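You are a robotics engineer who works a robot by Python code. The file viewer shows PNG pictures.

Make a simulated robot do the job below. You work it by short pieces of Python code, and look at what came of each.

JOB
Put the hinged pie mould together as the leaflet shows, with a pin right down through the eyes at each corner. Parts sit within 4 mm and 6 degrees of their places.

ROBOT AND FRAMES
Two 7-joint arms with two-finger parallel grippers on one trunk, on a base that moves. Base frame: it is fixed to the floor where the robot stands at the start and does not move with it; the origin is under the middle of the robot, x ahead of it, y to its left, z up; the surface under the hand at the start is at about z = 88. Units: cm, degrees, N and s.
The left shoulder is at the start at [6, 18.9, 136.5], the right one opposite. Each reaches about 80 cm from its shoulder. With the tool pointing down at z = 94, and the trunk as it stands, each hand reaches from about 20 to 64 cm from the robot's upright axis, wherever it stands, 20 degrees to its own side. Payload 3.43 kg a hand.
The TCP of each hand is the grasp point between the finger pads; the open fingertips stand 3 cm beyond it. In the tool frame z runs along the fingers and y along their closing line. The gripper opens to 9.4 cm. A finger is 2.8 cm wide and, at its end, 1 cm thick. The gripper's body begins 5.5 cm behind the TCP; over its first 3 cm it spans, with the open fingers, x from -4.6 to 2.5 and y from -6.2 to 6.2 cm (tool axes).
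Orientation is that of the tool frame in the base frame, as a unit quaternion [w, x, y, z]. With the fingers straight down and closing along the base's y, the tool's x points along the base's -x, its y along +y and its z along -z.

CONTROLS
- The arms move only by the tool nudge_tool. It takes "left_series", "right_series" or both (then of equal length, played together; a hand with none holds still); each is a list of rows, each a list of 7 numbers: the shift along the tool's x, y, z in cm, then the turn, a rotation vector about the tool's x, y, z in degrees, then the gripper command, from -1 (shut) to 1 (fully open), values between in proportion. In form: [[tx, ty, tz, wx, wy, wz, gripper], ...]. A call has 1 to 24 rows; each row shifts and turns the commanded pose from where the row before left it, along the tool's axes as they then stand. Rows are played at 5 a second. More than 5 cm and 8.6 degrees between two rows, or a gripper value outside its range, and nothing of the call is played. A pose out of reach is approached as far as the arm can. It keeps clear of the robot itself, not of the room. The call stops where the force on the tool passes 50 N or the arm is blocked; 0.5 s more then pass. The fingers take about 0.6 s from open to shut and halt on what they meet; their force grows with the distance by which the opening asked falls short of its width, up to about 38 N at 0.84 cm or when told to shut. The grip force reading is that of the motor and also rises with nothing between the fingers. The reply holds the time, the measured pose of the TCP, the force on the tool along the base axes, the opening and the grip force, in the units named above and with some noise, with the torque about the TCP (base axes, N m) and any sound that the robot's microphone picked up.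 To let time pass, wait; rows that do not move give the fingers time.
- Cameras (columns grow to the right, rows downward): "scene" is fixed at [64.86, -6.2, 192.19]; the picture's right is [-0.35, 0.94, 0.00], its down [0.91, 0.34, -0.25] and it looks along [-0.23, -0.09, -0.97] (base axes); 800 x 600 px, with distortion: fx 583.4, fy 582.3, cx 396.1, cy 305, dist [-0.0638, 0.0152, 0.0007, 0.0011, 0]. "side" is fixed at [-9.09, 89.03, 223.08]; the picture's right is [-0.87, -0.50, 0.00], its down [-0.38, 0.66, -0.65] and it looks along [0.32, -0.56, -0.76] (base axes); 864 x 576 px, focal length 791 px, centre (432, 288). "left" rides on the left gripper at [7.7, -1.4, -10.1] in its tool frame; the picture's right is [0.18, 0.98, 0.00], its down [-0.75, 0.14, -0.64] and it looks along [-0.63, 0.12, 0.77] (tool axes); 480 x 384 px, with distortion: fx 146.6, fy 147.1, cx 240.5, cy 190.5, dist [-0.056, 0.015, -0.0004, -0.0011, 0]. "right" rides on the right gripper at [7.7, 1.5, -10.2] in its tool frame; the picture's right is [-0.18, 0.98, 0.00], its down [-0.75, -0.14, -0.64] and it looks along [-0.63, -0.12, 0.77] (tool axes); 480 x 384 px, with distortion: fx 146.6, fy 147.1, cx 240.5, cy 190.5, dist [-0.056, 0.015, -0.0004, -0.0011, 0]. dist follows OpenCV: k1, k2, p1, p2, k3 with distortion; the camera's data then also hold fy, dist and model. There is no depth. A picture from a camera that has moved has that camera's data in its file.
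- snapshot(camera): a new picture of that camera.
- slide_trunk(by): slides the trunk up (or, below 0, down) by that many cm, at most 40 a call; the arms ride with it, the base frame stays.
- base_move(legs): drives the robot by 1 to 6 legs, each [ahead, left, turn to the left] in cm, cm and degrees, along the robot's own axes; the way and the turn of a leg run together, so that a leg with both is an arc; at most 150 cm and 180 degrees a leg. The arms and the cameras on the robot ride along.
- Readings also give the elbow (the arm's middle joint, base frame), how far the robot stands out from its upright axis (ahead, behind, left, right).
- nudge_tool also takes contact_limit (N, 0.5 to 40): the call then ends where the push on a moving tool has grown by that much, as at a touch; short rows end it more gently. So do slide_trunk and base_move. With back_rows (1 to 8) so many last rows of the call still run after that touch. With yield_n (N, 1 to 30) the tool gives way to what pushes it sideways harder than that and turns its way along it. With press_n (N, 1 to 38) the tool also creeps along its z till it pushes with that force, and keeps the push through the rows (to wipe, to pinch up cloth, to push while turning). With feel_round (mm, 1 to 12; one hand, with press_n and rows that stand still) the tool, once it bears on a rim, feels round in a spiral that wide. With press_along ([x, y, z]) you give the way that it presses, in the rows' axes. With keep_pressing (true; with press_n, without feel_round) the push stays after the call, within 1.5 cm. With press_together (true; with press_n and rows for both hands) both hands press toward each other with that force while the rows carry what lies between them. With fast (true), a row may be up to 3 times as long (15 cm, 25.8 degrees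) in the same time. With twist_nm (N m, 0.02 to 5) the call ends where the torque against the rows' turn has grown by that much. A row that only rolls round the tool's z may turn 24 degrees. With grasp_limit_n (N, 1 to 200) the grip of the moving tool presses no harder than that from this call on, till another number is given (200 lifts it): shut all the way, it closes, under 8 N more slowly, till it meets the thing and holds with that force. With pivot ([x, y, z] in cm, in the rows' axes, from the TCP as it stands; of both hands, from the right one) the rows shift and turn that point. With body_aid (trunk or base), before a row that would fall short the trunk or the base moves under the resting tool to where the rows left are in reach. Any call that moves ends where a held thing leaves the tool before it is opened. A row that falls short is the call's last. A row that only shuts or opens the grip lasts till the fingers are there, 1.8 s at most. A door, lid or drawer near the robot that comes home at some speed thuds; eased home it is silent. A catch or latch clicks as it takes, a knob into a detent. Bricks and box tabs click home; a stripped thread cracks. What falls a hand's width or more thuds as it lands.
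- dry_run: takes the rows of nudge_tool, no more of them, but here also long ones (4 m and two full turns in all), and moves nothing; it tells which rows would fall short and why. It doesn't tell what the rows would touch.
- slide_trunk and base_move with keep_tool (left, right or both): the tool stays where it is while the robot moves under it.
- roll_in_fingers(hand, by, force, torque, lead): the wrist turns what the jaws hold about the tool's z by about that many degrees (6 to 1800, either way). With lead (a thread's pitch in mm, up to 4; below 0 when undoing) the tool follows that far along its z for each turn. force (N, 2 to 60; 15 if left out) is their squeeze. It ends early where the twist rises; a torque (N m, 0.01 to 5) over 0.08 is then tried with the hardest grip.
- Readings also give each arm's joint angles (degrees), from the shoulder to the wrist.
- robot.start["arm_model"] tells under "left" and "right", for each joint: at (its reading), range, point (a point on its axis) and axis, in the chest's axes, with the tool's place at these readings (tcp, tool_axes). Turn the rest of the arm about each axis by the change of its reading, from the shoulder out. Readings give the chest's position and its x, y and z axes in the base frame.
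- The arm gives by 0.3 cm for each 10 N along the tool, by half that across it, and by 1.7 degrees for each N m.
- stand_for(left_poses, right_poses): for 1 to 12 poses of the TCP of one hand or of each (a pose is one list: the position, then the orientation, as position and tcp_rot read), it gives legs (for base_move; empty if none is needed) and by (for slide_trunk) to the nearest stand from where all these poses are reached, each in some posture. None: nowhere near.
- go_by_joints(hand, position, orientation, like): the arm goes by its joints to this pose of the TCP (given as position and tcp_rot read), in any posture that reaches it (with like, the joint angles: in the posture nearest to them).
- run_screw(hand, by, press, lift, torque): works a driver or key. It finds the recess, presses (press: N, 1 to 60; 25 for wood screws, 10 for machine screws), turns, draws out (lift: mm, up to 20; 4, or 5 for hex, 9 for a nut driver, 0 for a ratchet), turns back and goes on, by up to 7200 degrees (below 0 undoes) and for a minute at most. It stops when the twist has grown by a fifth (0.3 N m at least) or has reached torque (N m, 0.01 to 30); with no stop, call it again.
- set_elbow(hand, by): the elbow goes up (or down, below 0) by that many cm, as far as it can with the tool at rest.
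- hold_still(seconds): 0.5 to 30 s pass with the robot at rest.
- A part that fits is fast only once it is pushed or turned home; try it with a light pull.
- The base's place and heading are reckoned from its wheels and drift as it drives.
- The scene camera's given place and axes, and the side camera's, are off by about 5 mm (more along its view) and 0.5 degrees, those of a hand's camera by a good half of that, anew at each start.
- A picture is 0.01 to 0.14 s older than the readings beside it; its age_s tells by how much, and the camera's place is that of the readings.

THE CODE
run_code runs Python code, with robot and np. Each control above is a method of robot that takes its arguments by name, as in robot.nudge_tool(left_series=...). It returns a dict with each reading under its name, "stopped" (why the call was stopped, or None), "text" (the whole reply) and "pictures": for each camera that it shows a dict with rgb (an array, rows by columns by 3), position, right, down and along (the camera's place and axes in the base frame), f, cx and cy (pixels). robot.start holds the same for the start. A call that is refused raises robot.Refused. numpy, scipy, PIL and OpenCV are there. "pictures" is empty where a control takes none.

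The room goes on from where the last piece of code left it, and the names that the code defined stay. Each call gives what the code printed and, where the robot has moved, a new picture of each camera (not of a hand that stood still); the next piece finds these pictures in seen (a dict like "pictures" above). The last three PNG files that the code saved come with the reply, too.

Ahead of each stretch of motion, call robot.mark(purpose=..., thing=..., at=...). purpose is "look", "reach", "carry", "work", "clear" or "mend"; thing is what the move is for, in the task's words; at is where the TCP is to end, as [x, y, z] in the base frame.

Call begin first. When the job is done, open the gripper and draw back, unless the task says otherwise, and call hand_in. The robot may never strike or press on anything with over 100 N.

Request:
begin()

```text
The code runs in /workdir/runs/start0.
t: 0.0
left_position: [44.35, 9.64, 113.7]
left_tcp_rot: [-0.001, -0.001, 1.0, 0.001]
left_ft_force: [-0.4, 0.8, -0.6]
left_wrist_torque: [0.0, 0.0, 0.02]
left_opening: 9.4
left_grip_force: 0.0
left_joint angles: [-13.4, 33.9, 18.4, 99.8, 0.0, 27.9, 13.4]
left_elbow: [28.91, 13.31, 156.58]
right_position: [25.14, -49.24, 119.11]
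right_tcp_rot: [-0.001, 0.0, 1.0, 0.0]
right_ft_force: [0.8, 0.8, -0.5]
right_wrist_torque: [-0.03, -0.01, -0.02]
right_opening: 9.42
right_grip_force: 0.1
right_joint angles: [57.8, 18.1, 25.1, 104.6, 0.0, 32.2, -57.8]
right_elbow: [16.03, -34.71, 160.88]
trunk travel left (down, up): [-93.7, 5.3]
robot x, y, heading: [0.27, 0.13, 0.1]
stands out: [49.3, 23.0, 26.6, 55.4]
chest position: [0.11, -0.11, 136.42]
chest axes: [[1.0, 0.0, -0.0013], [0.0, 1.0, 0.0012], [0.0013, -0.0012, 1.0]]
at 0 s; pictures: scene, right, left, side
```

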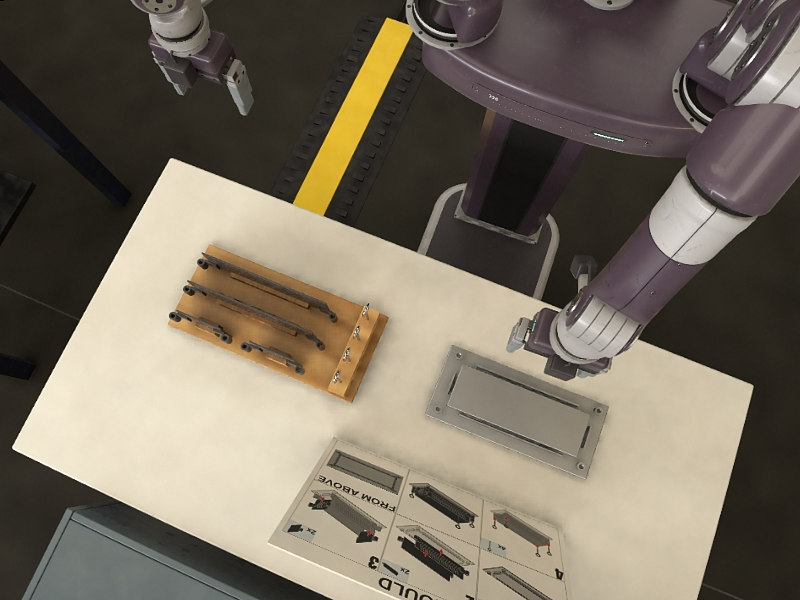

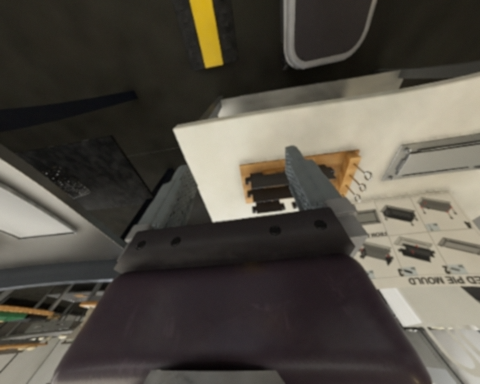

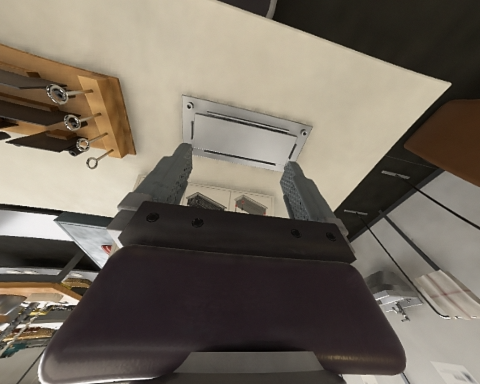

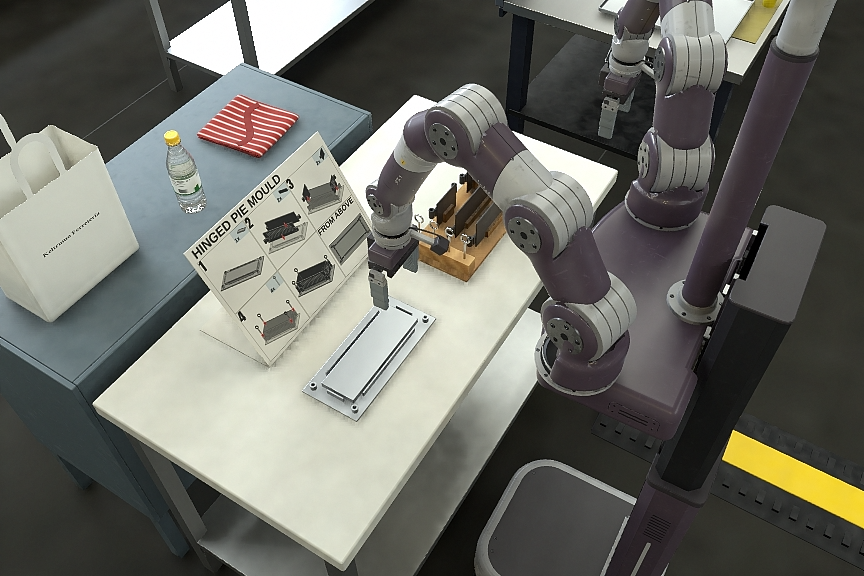

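```python
from PIL import Image
import cv2, os
print(robot.start.keys())
P=robot.start['pictures']
for k,v in P.items():
    print(k,{a:(b if a!='rgb' else b.shape) for a,b in v.items()})
def crop(img,box,s,name,rot=0):
    x0,y0,x1,y1=box
    im=Image.fromarray(img[y0:y1,x0:x1]).resize((int((x1-x0)*s),int((y1-y0)*s)),Image.BICUBIC)
    if rot: im=im.rotate(rot,expand=True)
    im.save(name)
crop(P['scene']['rgb'],(260,420,580,600),4.5,'a.png',180)
crop(P['side']['rgb'],(170,120,390,380),5,'b.png')
crop(P['scene']['rgb'],(155,230,405,415),5.5,'c.png')
print(robot.start['arm_model'])
print(os.listdir('.'))
```

```text
dict_keys(['stopped', 'text', 't', 'left_position', 'left_tcp_rot', 'left_ft_force', 'left_wrist_torque', 'left_opening', 'left_grip_force', 'left_joint angles', 'left_elbow', 'right_position', 'right_tcp_rot', 'right_ft_force', 'right_wrist_torque', 'right_opening', 'right_grip_force', 'right_joint angles', 'right_elbow', 'trunk travel left (down, up)', 'robot x, y, heading', 'stands out', 'chest position', 'chest axes', 'pictures', 'arm_model'])
scene {'position': array([ 64.86,  -6.2 , 192.19]), 'right': array([-0.3464,  0.9381,  0.    ]), 'down': array([ 0.9086,  0.3355, -0.2488]), 'along': array([-0.2334, -0.0862, -0.9686]), 'f': 583.4, 'cx': 396.1, 'cy': 305.0, 'fy': 582.3, 'dist': array([-0.0638,  0.0152,  0.0007,  0.0011,  0.    ]), 'model': 'radial', 'age_s': 0.073, 'rgb': (600, 800, 3)}
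right {'position': array([ 17.53, -47.8 , 129.22]), 'right': array([0.1837, 0.983 , 0.003 ]), 'down': array([ 0.7535, -0.1428,  0.6416]), 'along': array([ 0.6312, -0.1157, -0.767 ]), 'f': 146.6, 'cx': 240.5, 'cy': 190.5, 'fy': 147.1, 'dist': array([-0.056 ,  0.015 , -0.0004, -0.0011,  0.    ]), 'model': 'radial', 'age_s': 0.04, 'rgb': (384, 480, 3)}
left {'position': array([ 36.56,   8.25, 123.96]), 'right': array([-1.855e-01,  9.826e-01,  6.000e-04]), 'down': array([0.7544, 0.142 , 0.641 ]), 'along': array([ 0.6297,  0.1193, -0.7675]), 'f': 146.6, 'cx': 240.5, 'cy': 190.5, 'fy': 147.1, 'dist': array([-0.056 ,  0.015 , -0.0004, -0.0011,  0.    ]), 'model': 'radial', 'age_s': 0.028, 'rgb': (384, 480, 3)}
side {'position': array([ -9.09,  89.03, 223.08]), 'right': array([-0.867 , -0.4982,  0.    ]), 'down': array([-0.3802,  0.6616, -0.6463]), 'along': array([ 0.322 , -0.5604, -0.7631]), 'f': 791.3, 'cx': 432.0, 'cy': 288.0, 'age_s': 0.102, 'rgb': (576, 864, 3)}
{'left': {'at': [-13.43, 33.88, 18.42, 99.8, 0.01, 27.89, 13.42], 'range': [[-129.0, 129.0], [-18.0, 155.0], [-26.0, 95.0], [2.0, 147.0], [-164.0, 164.0], [-115.0, 55.0], [-172.0, 172.0]], 'point': [[5.84, 19.03, -9.97], [5.82, 19.04, 0.03], [14.41, 17.0, 13.22], [28.68, 13.6, 20.21], [35.61, 11.94, 14.19], [44.01, 9.92, -2.05], [44.02, 9.91, -9.05]], 'axis': [[-0.0013, 0.0012, 1.0], [0.2322, 0.9727, -0.0008], [0.2322, 0.9727, -0.0008], [0.2322, 0.9727, -0.0008], [-0.4564, 0.1097, 0.883], [0.2321, 0.9727, -0.0009], [-0.0016, 0.0013, 1.0]], 'slides': [False, False, False, False, False, False, False], 'tcp': [44.04, 9.9, -22.55], 'tool_axes': [[-1.0, 0.0, -0.0016], [0.0, 1.0, -0.0013], [0.0016, -0.0013, -1.0]]}, 'right': {'at': [57.8, 18.09, 25.1, 104.56, 0.01, 32.23, -57.81], 'range': [[-129.0, 129.0], [-18.0, 155.0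], [-26.0, 95.0], [2.0, 147.0], [-164.0, 164.0], [-115.0, 55.0], [-172.0, 172.0]], 'point': [[5.84, -18.74, -9.93], [5.82, -18.72, 0.07], [8.43, -22.88, 15.17], [15.56, -34.2, 24.39], [19.59, -40.6, 18.94], [24.84, -48.92, 3.4], [24.85, -48.93, -3.6]], 'axis': [[0.0013, -0.0012, -1.0], [0.8462, 0.5329, 0.0005], [0.8462, 0.5329, 0.0005], [0.8462, 0.5329, 0.0005], [0.2855, -0.4525, -0.8448], [0.8463, 0.5328, 0.0006], [0.0016, -0.0014, -1.0]], 'slides': [False, False, False, False, False, False, False], 'tcp': [24.87, -48.95, -17.1], 'tool_axes': [[-1.0, -0.0001, -0.0016], [-0.0001, 1.0, -0.0014], [0.0016, -0.0014, -1.0]]}}
['now.json', '.link', '.new', 'a.png', '.mark', 'c.png', '.shown', 'printed.txt', 'pics', 'b.png']
at 0 s; pictures: a.png, b.png, c.png
```

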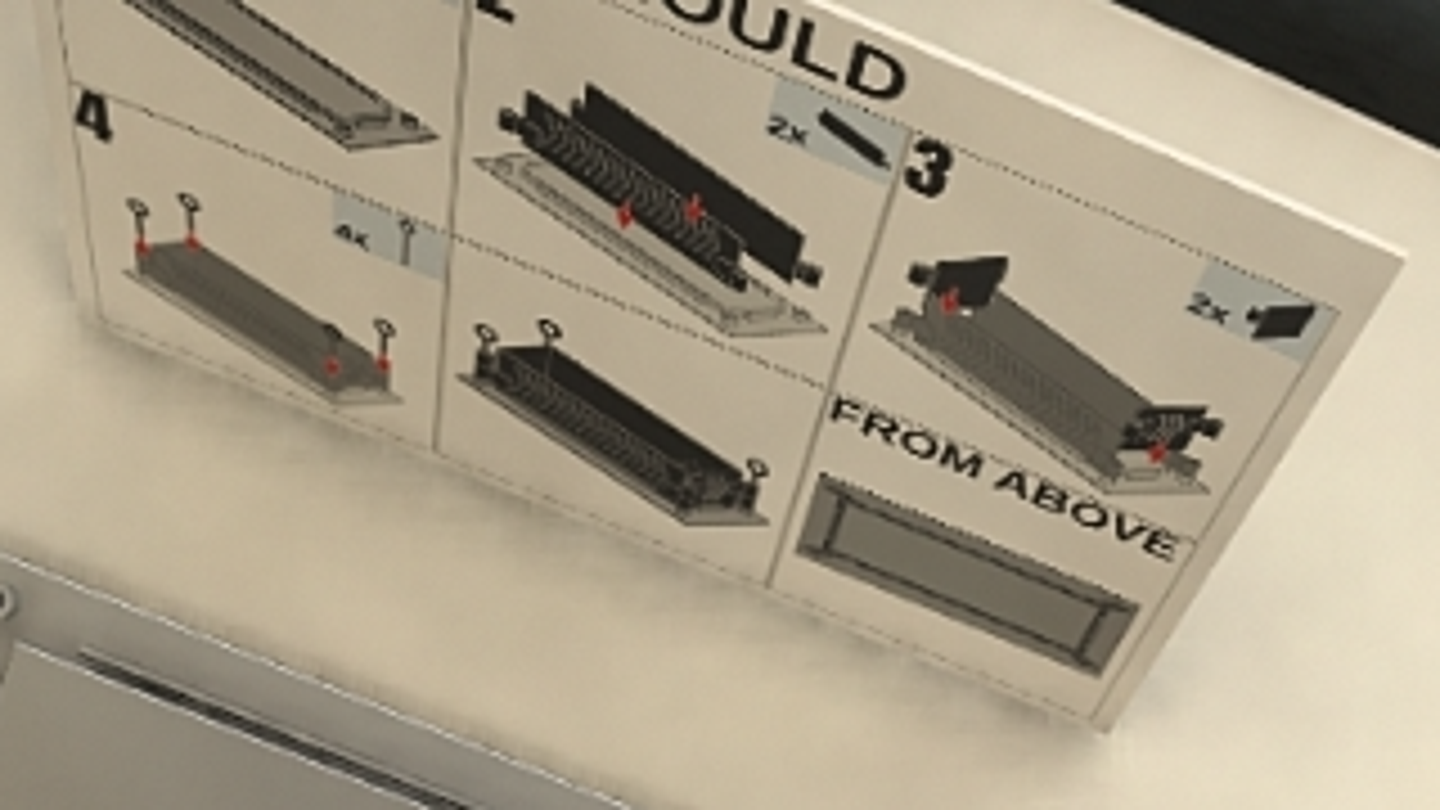

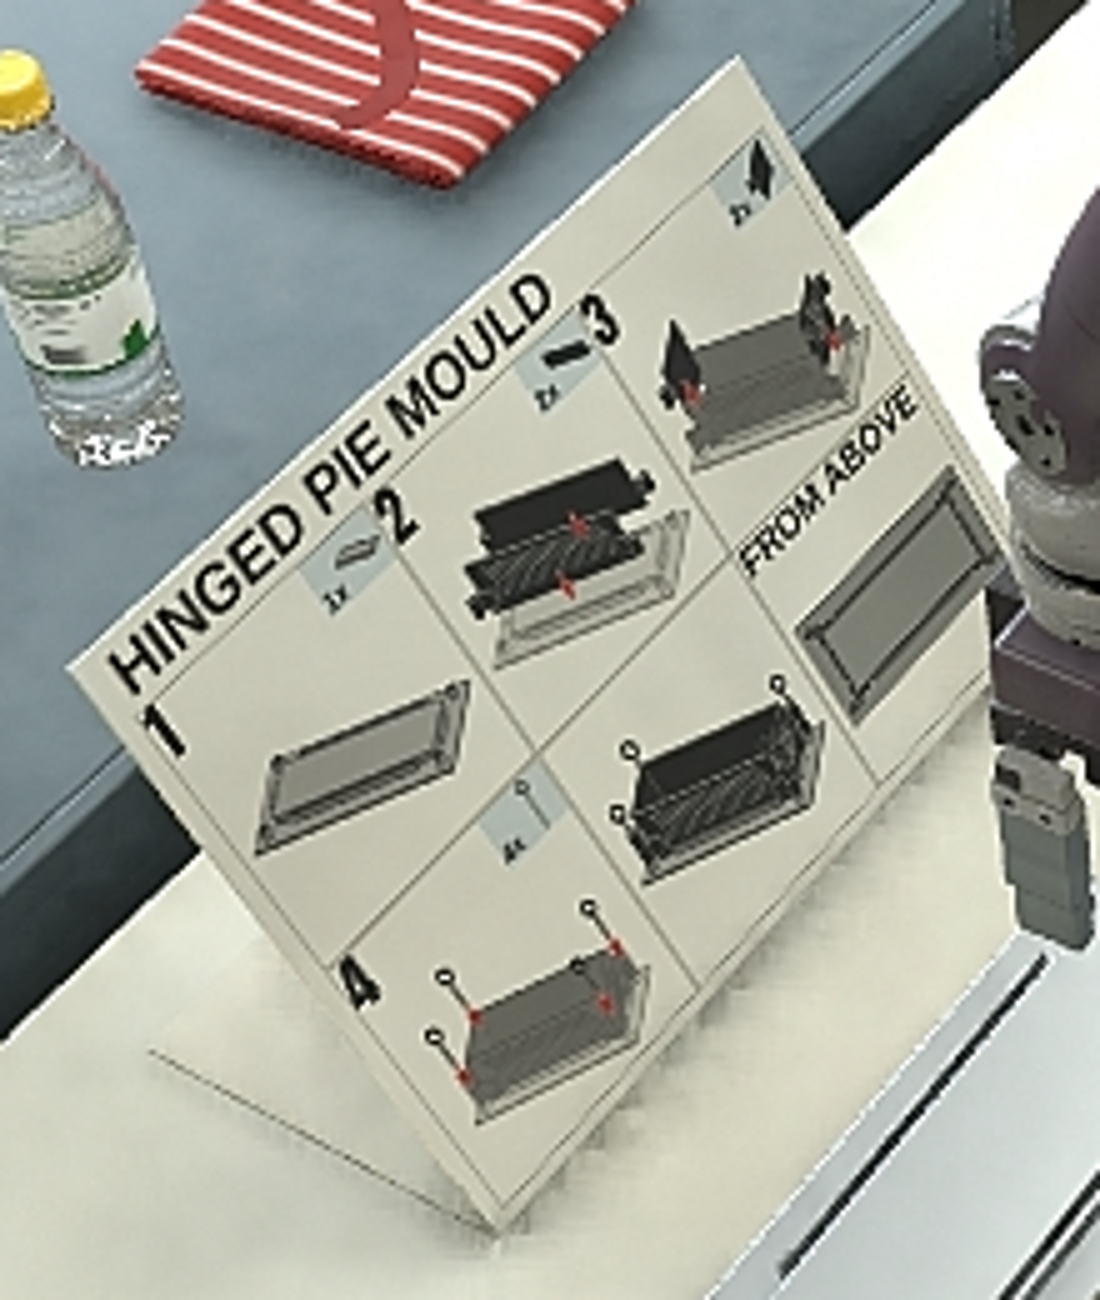

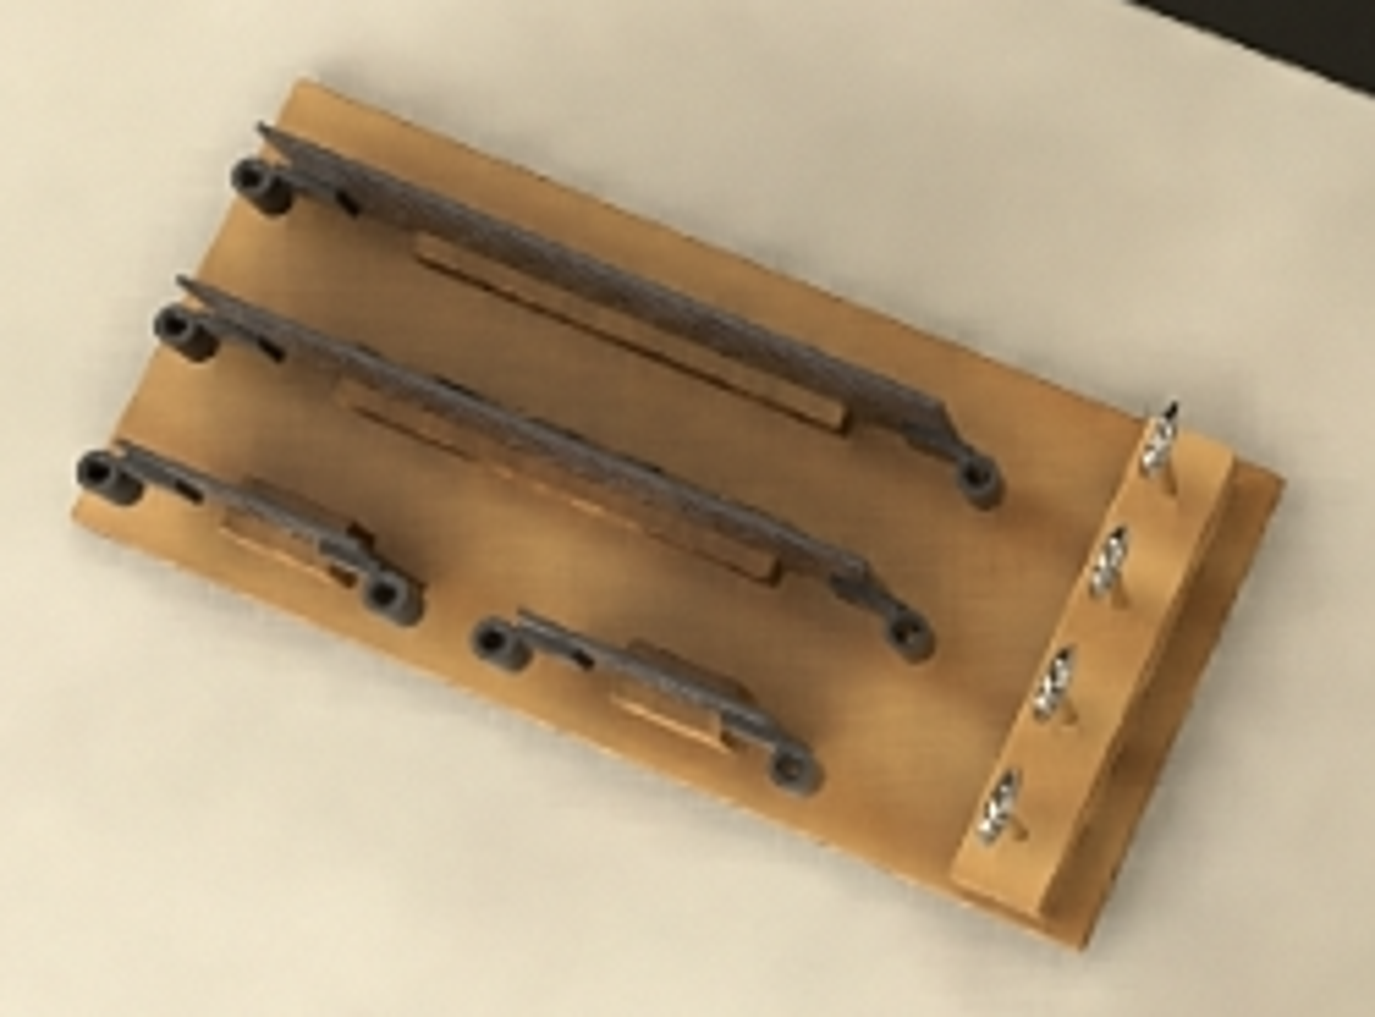

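```python
def snap(cam,n=1):
    ims=[]
    for i in range(n):
        r=robot.snapshot(camera=cam)
        p=r['pictures'][cam]
        ims.append(p['rgb'].astype(float))
    p=dict(p); p['rgb']=np.clip(np.mean(ims,0)+0.5,0,255).astype(np.uint8)
    return p
S0={c:snap(c,6) for c in ['scene','side','left','right']}
crop(S0['scene']['rgb'],(415,335,620,490),6.5,'a.png')
crop(S0['side']['rgb'],(290,285,450,430),8,'b.png')
crop(S0['side']['rgb'],(400,160,520,290),9,'c.png')
print(robot.snapshot(camera='scene')['text'])
```

```text
taken
at 0 s; pictures: a.png, b.png, c.png
```

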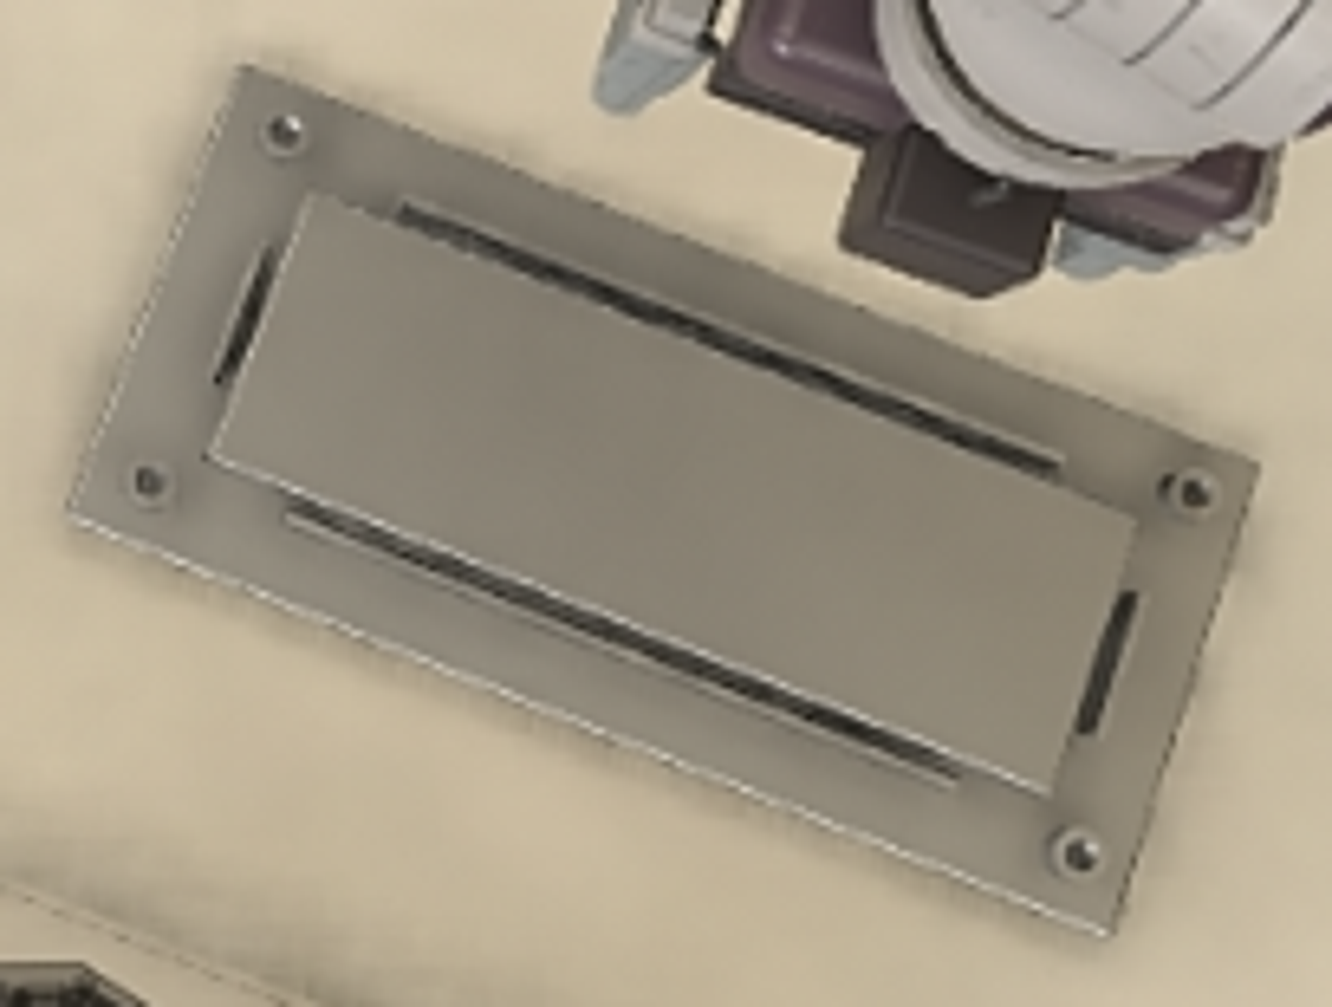

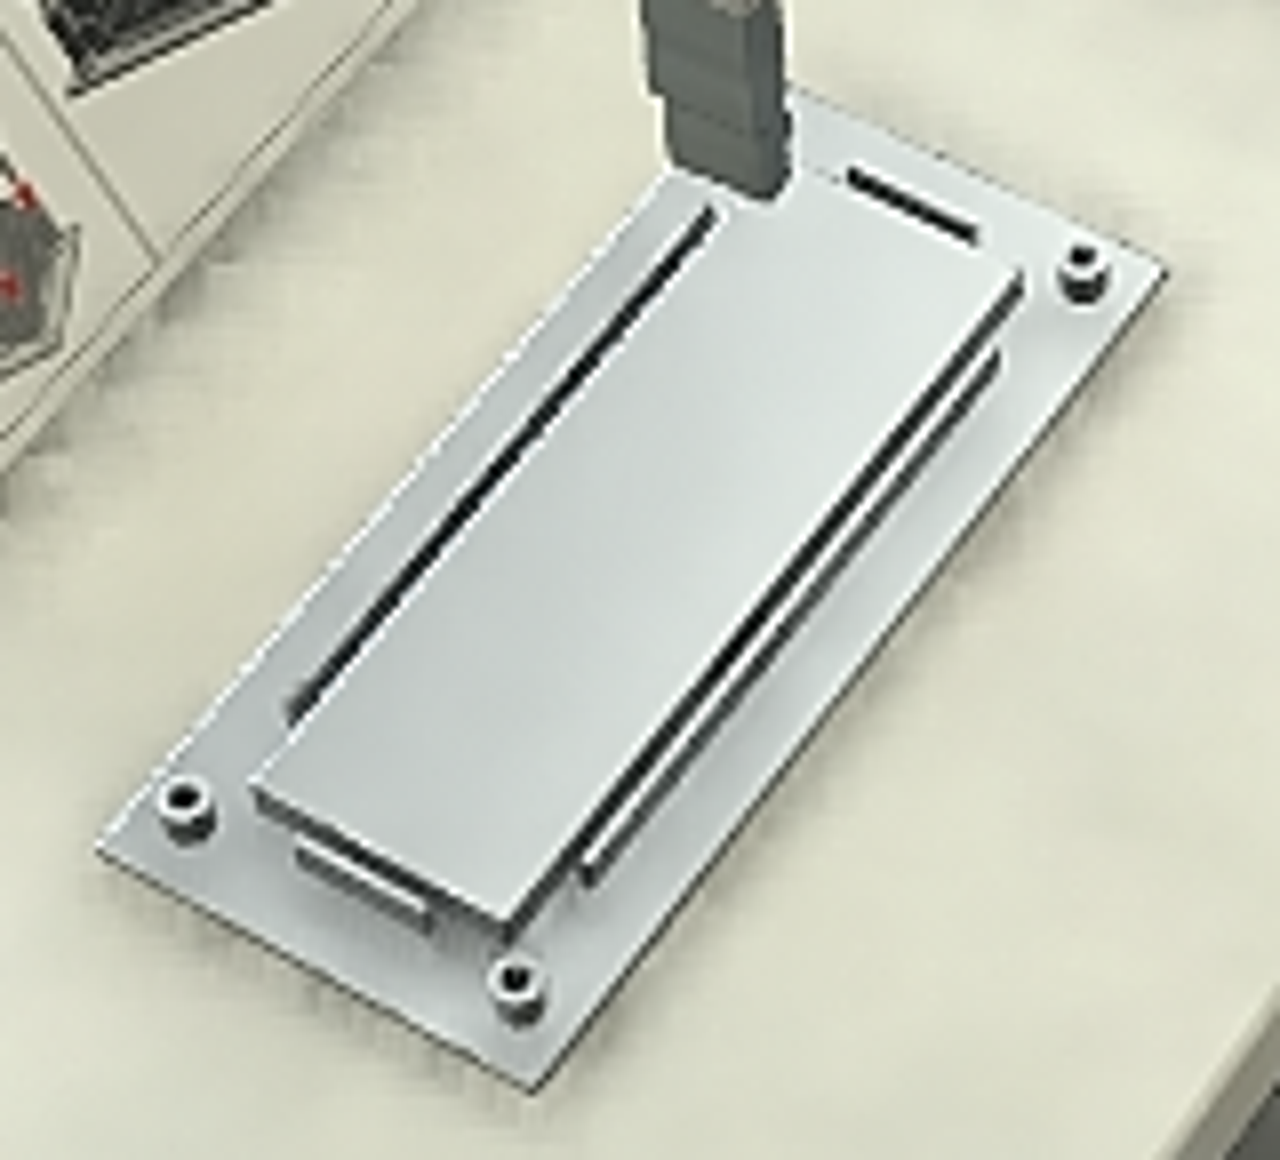

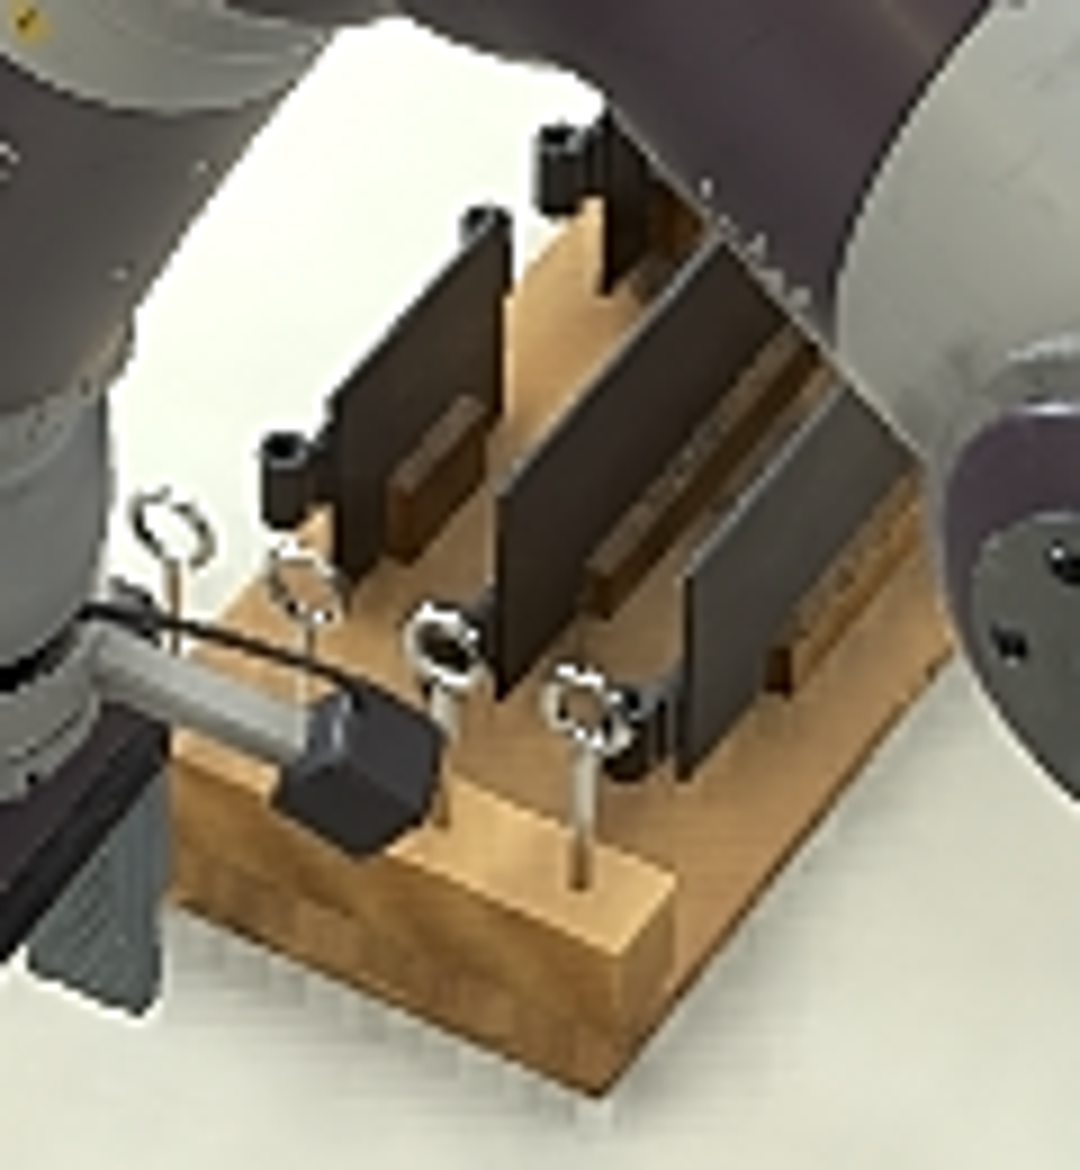

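```python
def Kd(p):
    K=np.array([[p['f'],0,p['cx']],[0,p.get('fy',p['f']),p['cy']],[0,0,1]],float)
    d=np.array(p.get('dist',np.zeros(5)),float)
    return K,d
def Rc(p):
    R=np.array([p['right'],p['down'],p['along']],float)
    u,s,vt=np.linalg.svd(R); return u@vt
def proj(p,X):
    X=np.atleast_2d(np.array(X,float))
    K,d=Kd(p); Xc=(X-p['position'])@Rc(p).T
    x=Xc[:,0]/Xc[:,2]; y=Xc[:,1]/Xc[:,2]; r2=x*x+y*y
    k=1+d[0]*r2+d[1]*r2**2+d[4]*r2**3
    xd=x*k+2*d[2]*x*y+d[3]*(r2+2*x*x); yd=y*k+d[2]*(r2+2*y*y)+2*d[3]*x*y
    return np.stack([K[0,0]*xd+K[0,2],K[1,1]*yd+K[1,2]],1)
def ray(p,uv):
    K,d=Kd(p)
    xd=(uv[0]-K[0,2])/K[0,0]; yd=(uv[1]-K[1,2])/K[1,1]
    x,y=xd,yd
    for i in range(50):
        r2=x*x+y*y;k=1+d[0]*r2+d[1]*r2**2+d[4]*r2**3
        x,y=(xd-(2*d[2]*x*y+d[3]*(r2+2*x*x)))/k,(yd-(d[2]*(r2+2*y*y)+2*d[3]*x*y))/k
    v=Rc(p).T@np.array([x,y,1]); return v/np.linalg.norm(v)
def onz(p,uv,z):
    v=ray(p,uv); t=(z-p['position'][2])/v[2]; return p['position']+t*v
def tri(obs):
    A=np.zeros((3,3));b=np.zeros(3)
    for p,uv in obs:
        v=ray(p,uv);M=np.eye(3)-np.outer(v,v);A+=M;b+=M@p['position']
    X=np.linalg.solve(A,b)
    return X,[np.round(proj(p,X)[0]-uv,1) for p,uv in obs]
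def unc(box,s,uv):
    return np.array([box[0]+(uv[0]+0.5)/s-0.5,box[1]+(uv[1]+0.5)/s-0.5])
np.set_printoptions(precision=2,suppress=True,linewidth=160)
crop(S0['left']['rgb'],(170,85,325,185),9,'a.png')
crop(S0['left']['rgb'],(0,35,150,185),8,'b.png')
crop(S0['right']['rgb'],(230,130,480,230),6,'c.png')
bs=(415,335,620,490); bd=(290,285,450,430)
for n,a,b in [('sockNR',(285,132),(1082,256)),('sockNL',(1194,491),(516,977)),('sockFL',(1079,853),(184,797)),('cNR',(243,63),(1168,268)),('cNL',(1259,464),(533,1087)),('cFL',(1111,937),(96,846)),('rNR',(311,194),(1021,266)),('rNL',(1137,521),(508,918)),('rFL',(1050,794),(251,785))]:
    X,e=tri([(S0['scene'],unc(bs,6.5,a)),(S0['side'],unc(bd,8,b))]);print(n,X,e)
```

```text
sockNR [44.81 -1.71 88.97] [array([0.1, 0.2]), array([ 0.1, -0. ])]
sockNL [45.6  24.67 88.8 ] [array([0.1, 0.1]), array([ 0.1, -0. ])]
sockFL [55.83 24.4  88.69] [array([0. , 0.1]), array([ 0.1, -0. ])]
cNR [43.1  -3.4  87.66] [array([0. , 0.1]), array([ 0.1, -0. ])]
cNL [44.02 26.52 87.57] [array([-0., -0.]), array([-0.,  0.])]
cFL [57.51 26.15 87.5 ] [array([-0.1, -0.1]), array([-0.1,  0. ])]
rNR [46.12 -0.54 88.96] [array([-0.1, -0.3]), array([-0.3,  0.1])]
rNL [46.82 23.38 88.74] [array([-0.2, -0.4]), array([-0.4,  0. ])]
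rFL [54.61 23.24 88.64] [array([0., 0.]), array([ 0., -0.])]
at 0 s; pictures: a.png, b.png, c.png
```

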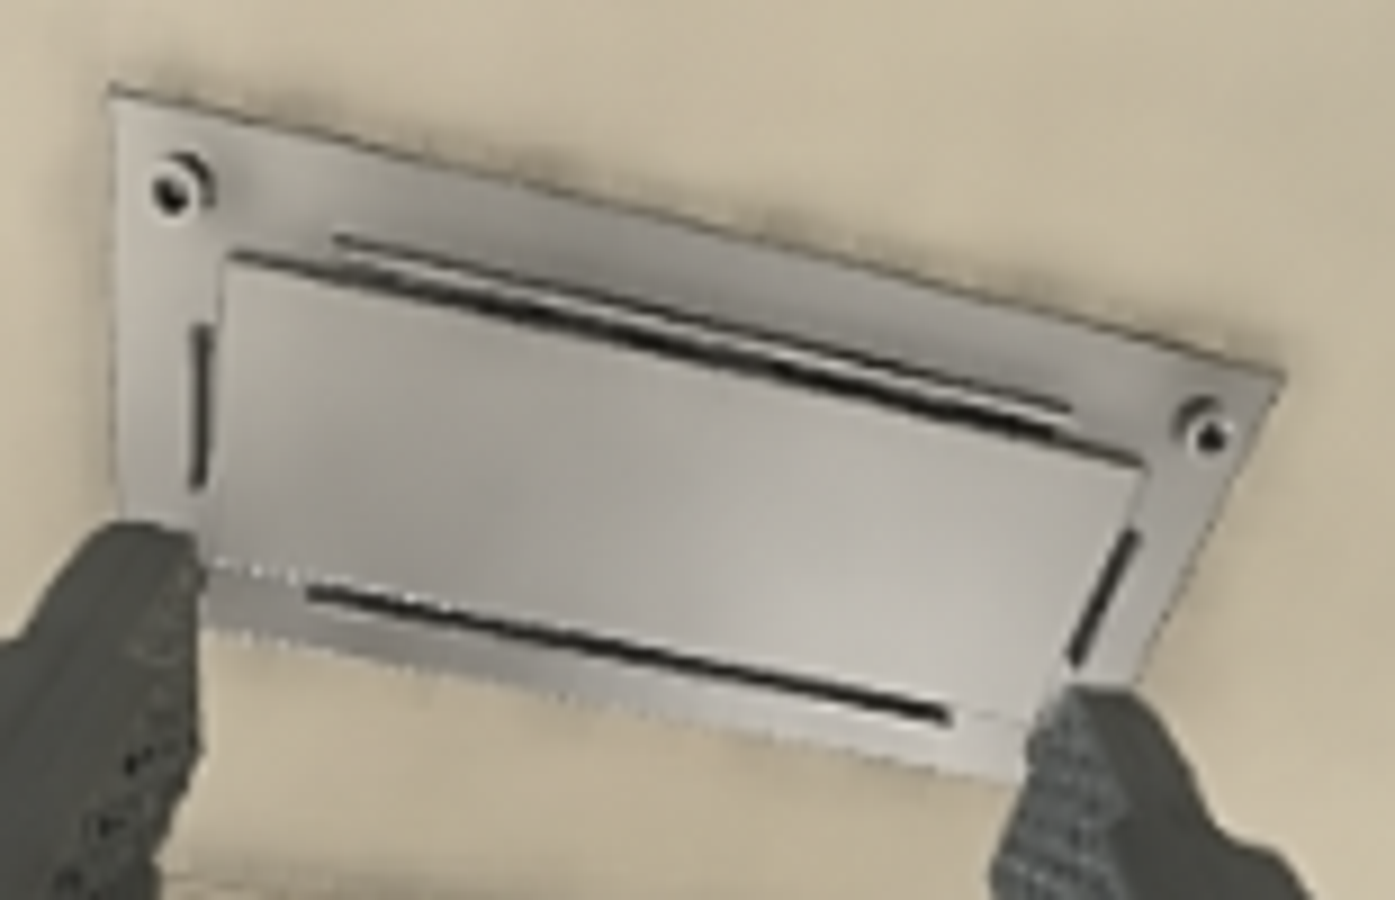

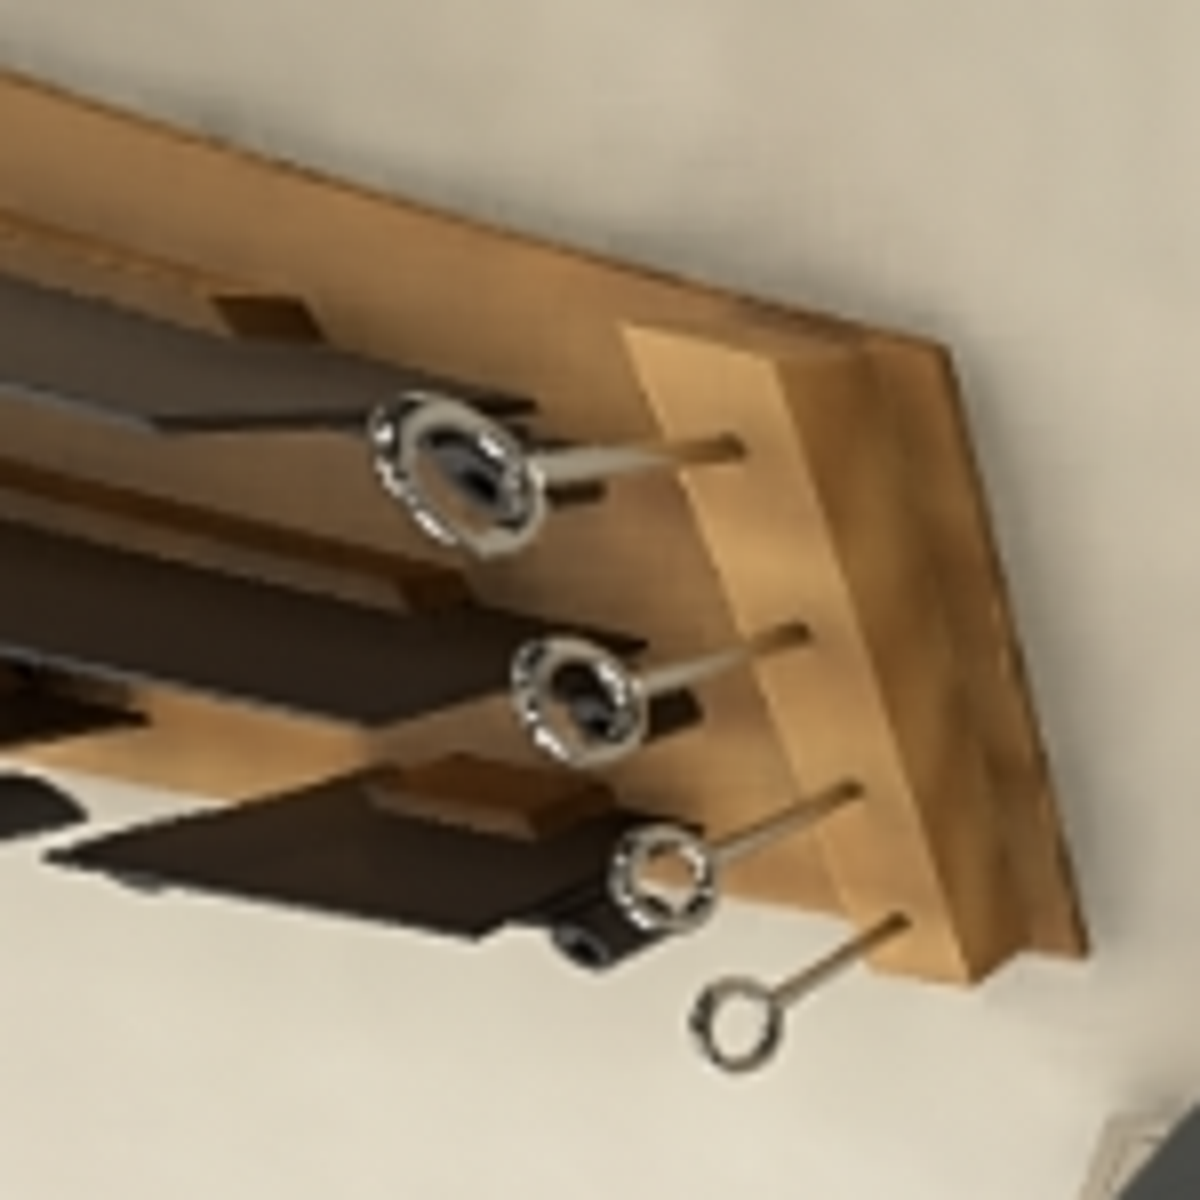

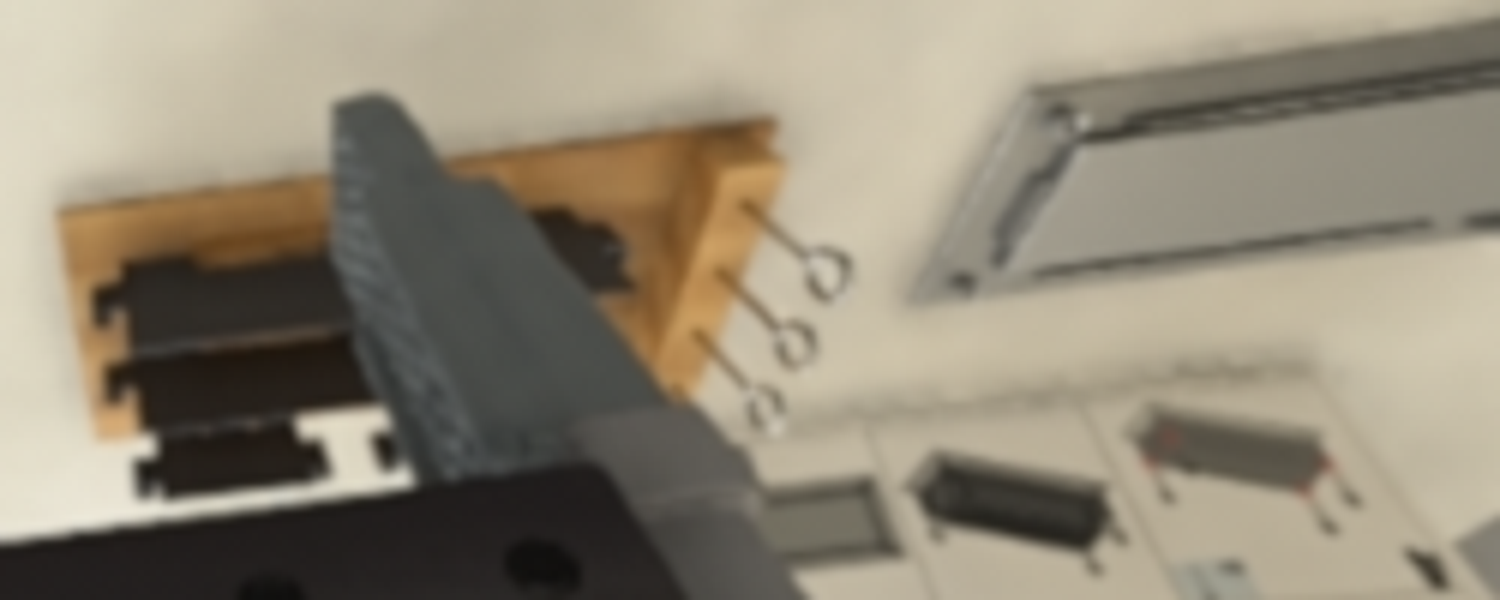

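```python
from scipy.optimize import least_squares
from scipy.spatial.transform import Rotation as Rot
def q2R(q): return Rot.from_quat([q[1],q[2],q[3],q[0]]).as_matrix()
def R2q(R):
    q=Rot.from_matrix(R).as_quat(); return [q[3],q[0],q[1],q[2]]
views={}  # name -> (cam, pic)
for c in S0: views[c+'0']=(c,S0[c])
OBS=[] # (view, point, uv, sigma)
def add(view,box,s,d,sig=0.4):
    for k,uv in d.items(): OBS.append((view,k,unc(box,s,uv),sig))
add('scene0',bs,6.5,dict(sNR=(285,132),sNL=(1194,491),sFL=(1079,853),sFR=(148,482),cNR=(243,63),cNL=(1259,464),cFL=(1111,937),cFR=(68,518),rNR=(311,194),rNL=(1137,521),rFL=(1050,794),rFR=(210,457)))
add('side0',bd,8,dict(sNR=(1082,256),sNL=(516,977),sFL=(184,797),cNR=(1168,268),cNL=(533,1087),cFL=(96,846),rNR=(1021,266),rNL=(508,918),rFL=(251,785)))
add('left0',(170,85),9,dict(sNR=(173,196),sNL=(1210,437),cNR=(108,90),cNL=(1286,378),rNR=(229,262),rNL=(1146,470)))
add('scene0',(155,230),5.5,dict(kNR=(300,78),kNL=(1287,480),kFL=(1085,950),kFR=(70,518),bNR=(1148,418),bNL=(1232,448),bFL=(1040,912),bFR=(950,876),
   L1R=(260,124),L1L=(938,398),L2R=(180,277),L2L=(862,560),S1R=(118,443),S2R=(520,612),
   eL1R=(252,177),eL1L=(977,473),eL2R=(176,326),eL2L=(906,633),eS1R=(98,469),eS1L=(386,593),eS2R=(494,639),eS2L=(791,767),
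   p1=(1161,440),p2=(1109,562),p3=(1055,684),p4=(999,807),h1=(1171,487),h2=(1121,602),h3=(1071,718),h4=(1020,835)),0.5)
add('side0',(400,160),9,dict(kNL=(600,1092),bNL=(622,952),bNR=(676,880),L1L=(686,577),L2L=(502,497),S2L=(336,404),S2R=(503,226),eS2L=(285,447),eS2R=(487,218),eS1L=(561,136),p1=(587,708),p2=(445,645),p3=(305,584),p4=(172,528),h1=(580,886),h2=(441,824)),0.5)
add('left0',(0,35),8,dict(kNL=(946,348),kFL=(1086,957),bNR=(619,322),bNL=(773,360),bFL=(970,986),bFR=(868,973),h1=(735,447),h2=(800,632),h3=(853,790),h4=(900,919),p1=(457,474),p2=(580,701),p3=(665,877),p4=(736,1024),L1L=(155,428),L2L=(372,728),S2L=(477,938),S2R=(42,858),eS2L=(578,945)),0.5)
add('right0',(230,130),6,dict(kNR=(57,212),kNL=(775,120),kFR=(100,440),h1=(745,205),h2=(720,272),h3=(697,334),p1=(828,273),p2=(794,346),p3=(764,410),cNR=(1030,92),cFR=(908,303),L1R=(131,358),L2R=(143,436),S1R=(162,498)),0.8)
def corr(p,e):
    # e: 3 transl (cam axes, cm), 3 rot (deg, cam axes)
    R=Rc(p); q=dict(p)
    q['position']=p['position']+R.T@e[:3]
    R2=(R.T@Rot.from_rotvec(np.radians(e[3:6])).as_matrix()).T
    q['right'],q['down'],q['along']=R2
    return q
CAMS=['scene','side','left','right']
PRI={'scene':[.4,.4,.8,.4,.4,.4],'side':[.4,.4,.8,.4,.4,.4],'left':[.2,.2,.35,.25,.25,.25],'right':[.2,.2,.35,.25,.25,.25]}
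def BA(levels=()):
    from collections import Counter
    cnt=Counter(o[1] for o in OBS)
    inl={n for g in levels for n in g}
    names=[n for n in cnt if cnt[n]>=2 or n in inl]
    X0=[]
    for n in names:
        ob=[(views[v][1],uv) for v,k,uv,s in OBS if k==n]
        X0.append(tri(ob)[0] if len(ob)>1 else onz(ob[0][0],ob[0][1],92))
    idx={n:i for i,n in enumerate(names)}
    def res(x):
        E={c:x[6*i:6*i+6] for i,c in enumerate(CAMS)}
        X=x[24:].reshape(-1,3)
        r=[E[c]/PRI[c] for c in CAMS]
        for v,(c,p) in views.items():
            ob=[o for o in OBS if o[0]==v and o[1] in idx]
            if not ob: continue
            uv=proj(corr(p,E[c]),X[[idx[o[1]] for o in ob]])
            r.append(((uv-np.array([o[2] for o in ob]))/np.array([o[3] for o in ob])[:,None]).ravel())
        for g in levels:
            z=X[[idx[n] for n in g],2]; r.append((z-z.mean())/0.02)
        return np.concatenate(r)
    s=least_squares(res,np.r_[np.zeros(24),np.ravel(X0)],loss='soft_l1')
    E={c:s.x[6*i:6*i+6] for i,c in enumerate(CAMS)}
    return E,dict(zip(names,s.x[24:].reshape(-1,3))),s
LV=[['sNR','sNL','sFL','sFR'],['cNR','cNL','cFL','cFR'],['rNR','rNL','rFL','rFR'],['kNR','kNL','kFL','kFR'],['bNR','bNL','bFL','bFR','h1','h2','h3','h4'],['p1','p2','p3','p4'],['L1R','L1L','L2R','L2L','S1R','S2R','S2L'],['eS1R','eS1L','eS2R','eS2L']]
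E,PT,s=BA(LV)
print(E,s.cost,len(s.fun))
for k,v in PT.items(): print(k,v)
```

```text
{'scene': array([ 0.04, -0.22,  0.03,  0.02,  0.34, -0.27]), 'side': array([ 0.14,  0.08, -0.1 ,  0.01, -0.01, -0.01]), 'left': array([-0.03,  0.14,  0.14, -0.03,  0.13,  0.04]), 'right': array([ 0.01, -0.06,  0.03,  0.07,  0.  ,  0.18])} 25.819082056339813 267
sNR [44.42 -1.21 89.6 ]
sNL [45.11 25.07 89.6 ]
sFL [55.28 24.81 89.6 ]
sFR [54.64 -1.56 89.6 ]
cNR [42.71 -2.9  88.39]
cNL [43.54 26.92 88.39]
cFL [56.95 26.57 88.39]
cFR [56.18 -3.21 88.39]
rNR [45.7   0.   89.53]
rNL [46.31 23.8  89.53]
rFL [54.07 23.66 89.53]
rFR [53.42 -0.21 89.53]
kNR [ 40.55 -52.38  88.41]
kNL [ 41.99 -15.4   88.41]
kFL [ 58.74 -16.03  88.41]
kFR [ 57.46 -53.01  88.41]
bNR [ 42.34 -19.96  91.94]
bNL [ 42.39 -17.03  91.94]
bFL [ 58.29 -17.47  91.94]
bFR [ 58.28 -20.49  91.94]
L1R [ 44.25 -49.45  96.23]
L1L [ 45.23 -25.64  96.23]
L2R [ 49.76 -49.64  96.23]
L2L [ 50.73 -25.81  96.23]
S1R [ 55.29 -49.14  96.23]
S2R [ 55.74 -35.18  96.23]
eS1R [ 56.15 -50.01  94.78]
eS1L [ 56.54 -39.8   94.78]
eS2R [ 56.69 -36.03  94.78]
eS2L [ 57.04 -25.87  94.78]
p1 [ 44.28 -18.56  98.23]
p2 [ 48.33 -18.64  98.23]
p3 [ 52.32 -18.8   98.23]
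p4 [ 56.28 -18.95  98.22]
h1 [ 44.28 -18.49  91.94]
h2 [ 48.31 -18.64  91.94]
h3 [ 52.34 -18.78  91.94]
h4 [ 56.29 -18.91  91.94]
S2L [ 56.06 -26.57  96.23]
at 0 s; pictures: none, as the robot has not moved
```

```python
C={c:corr(S0[c],E[c]) for c in CAMS}
for n,a,b in [('NR',(171,158),(617,170)),('NL',(753,385),(345,566)),('FR',(12,449),(415,96))]:
    print(n,tri([(C['scene'],np.array(a)),(C['side'],np.array(b))]))
# leaflet corners
def un180(uv): return unc((260,420),4.5,(1439-uv[0],809-uv[1]))
TR=tri([(C['scene'],un180((1408,256))),(C['side'],unc((170,120),5,(738,58)))]);print(TR)
M1=tri([(C['scene'],un180((453,234))),(C['side'],unc((170,120),5,(537,752)))]);print(M1)
M2=tri([(C['scene'],un180((828,387))),(C['side'],unc((170,120),5,(733,553)))]);print(M2)
B1=tri([(C['scene'],un180((436,450))),(C['side'],unc((170,120),5,(697,987)))]);print(B1)
B2=tri([(C['scene'],un180((768,587))),(C['side'],unc((170,120),5,(879,786)))]);print(B2)
u=M2[0]-M1[0];w=np.linalg.norm(u);u/=w; v=B1[0]-M1[0];h=np.linalg.norm(v);v/=h
def rect(p,o,u,v,ur,vr,s):
    U,V=np.meshgrid(np.arange(ur[0],ur[1],1/s),np.arange(vr[0],vr[1],1/s))
    X=o+U[...,None]*u+V[...,None]*v
    uv=proj(p,X.reshape(-1,3)).reshape(U.shape+(2,)).astype(np.float32)
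    return cv2.remap(p['rgb'],uv[...,0],uv[...,1],cv2.INTER_LANCZOS4)
Image.fromarray(rect(C['scene'],M1[0],u,v,(0,2*w),(0,h),55)).save('a.png')
Image.fromarray(rect(C['side'],M1[0],u,v,(0,2*w),(0,h),55)).save('b.png')
Image.fromarray(rect(C['scene'],M1[0],u,v,(-w,2*w),(-h,h),38)).save('c.png')
```

```text
NR (array([ 26.49, -67.78,  88.11]), [array([-0.4, -0.8]), array([-0.5,  0.4])])
NL (array([29.99, 51.71, 87.08]), [array([-0.7, -1.6]), array([-1.8,  0.2])])
FR (array([ 88.22, -70.54,  86.77]), [array([-0.2, -0.7]), array([-0.4,  0.1])])
(array([ 80.53, -17.24, 114.12]), [array([0.1, 0.4]), array([ 0.2, -0. ])])
(array([ 72.89,  10.61, 100.26]), [array([0.1, 0.3]), array([0.2, 0. ])])
(array([ 72.55,  -2.76, 100.38]), [array([-0.1, -0.4]), array([-0.3,  0. ])])
(array([66.33, 10.8 , 88.86]), [array([0. , 0.1]), array([ 0., -0.])])
(array([65.96, -2.69, 88.86]), [array([0. , 0.1]), array([ 0.1, -0. ])])
at 0 s; pictures: a.png, b.png, c.png
```

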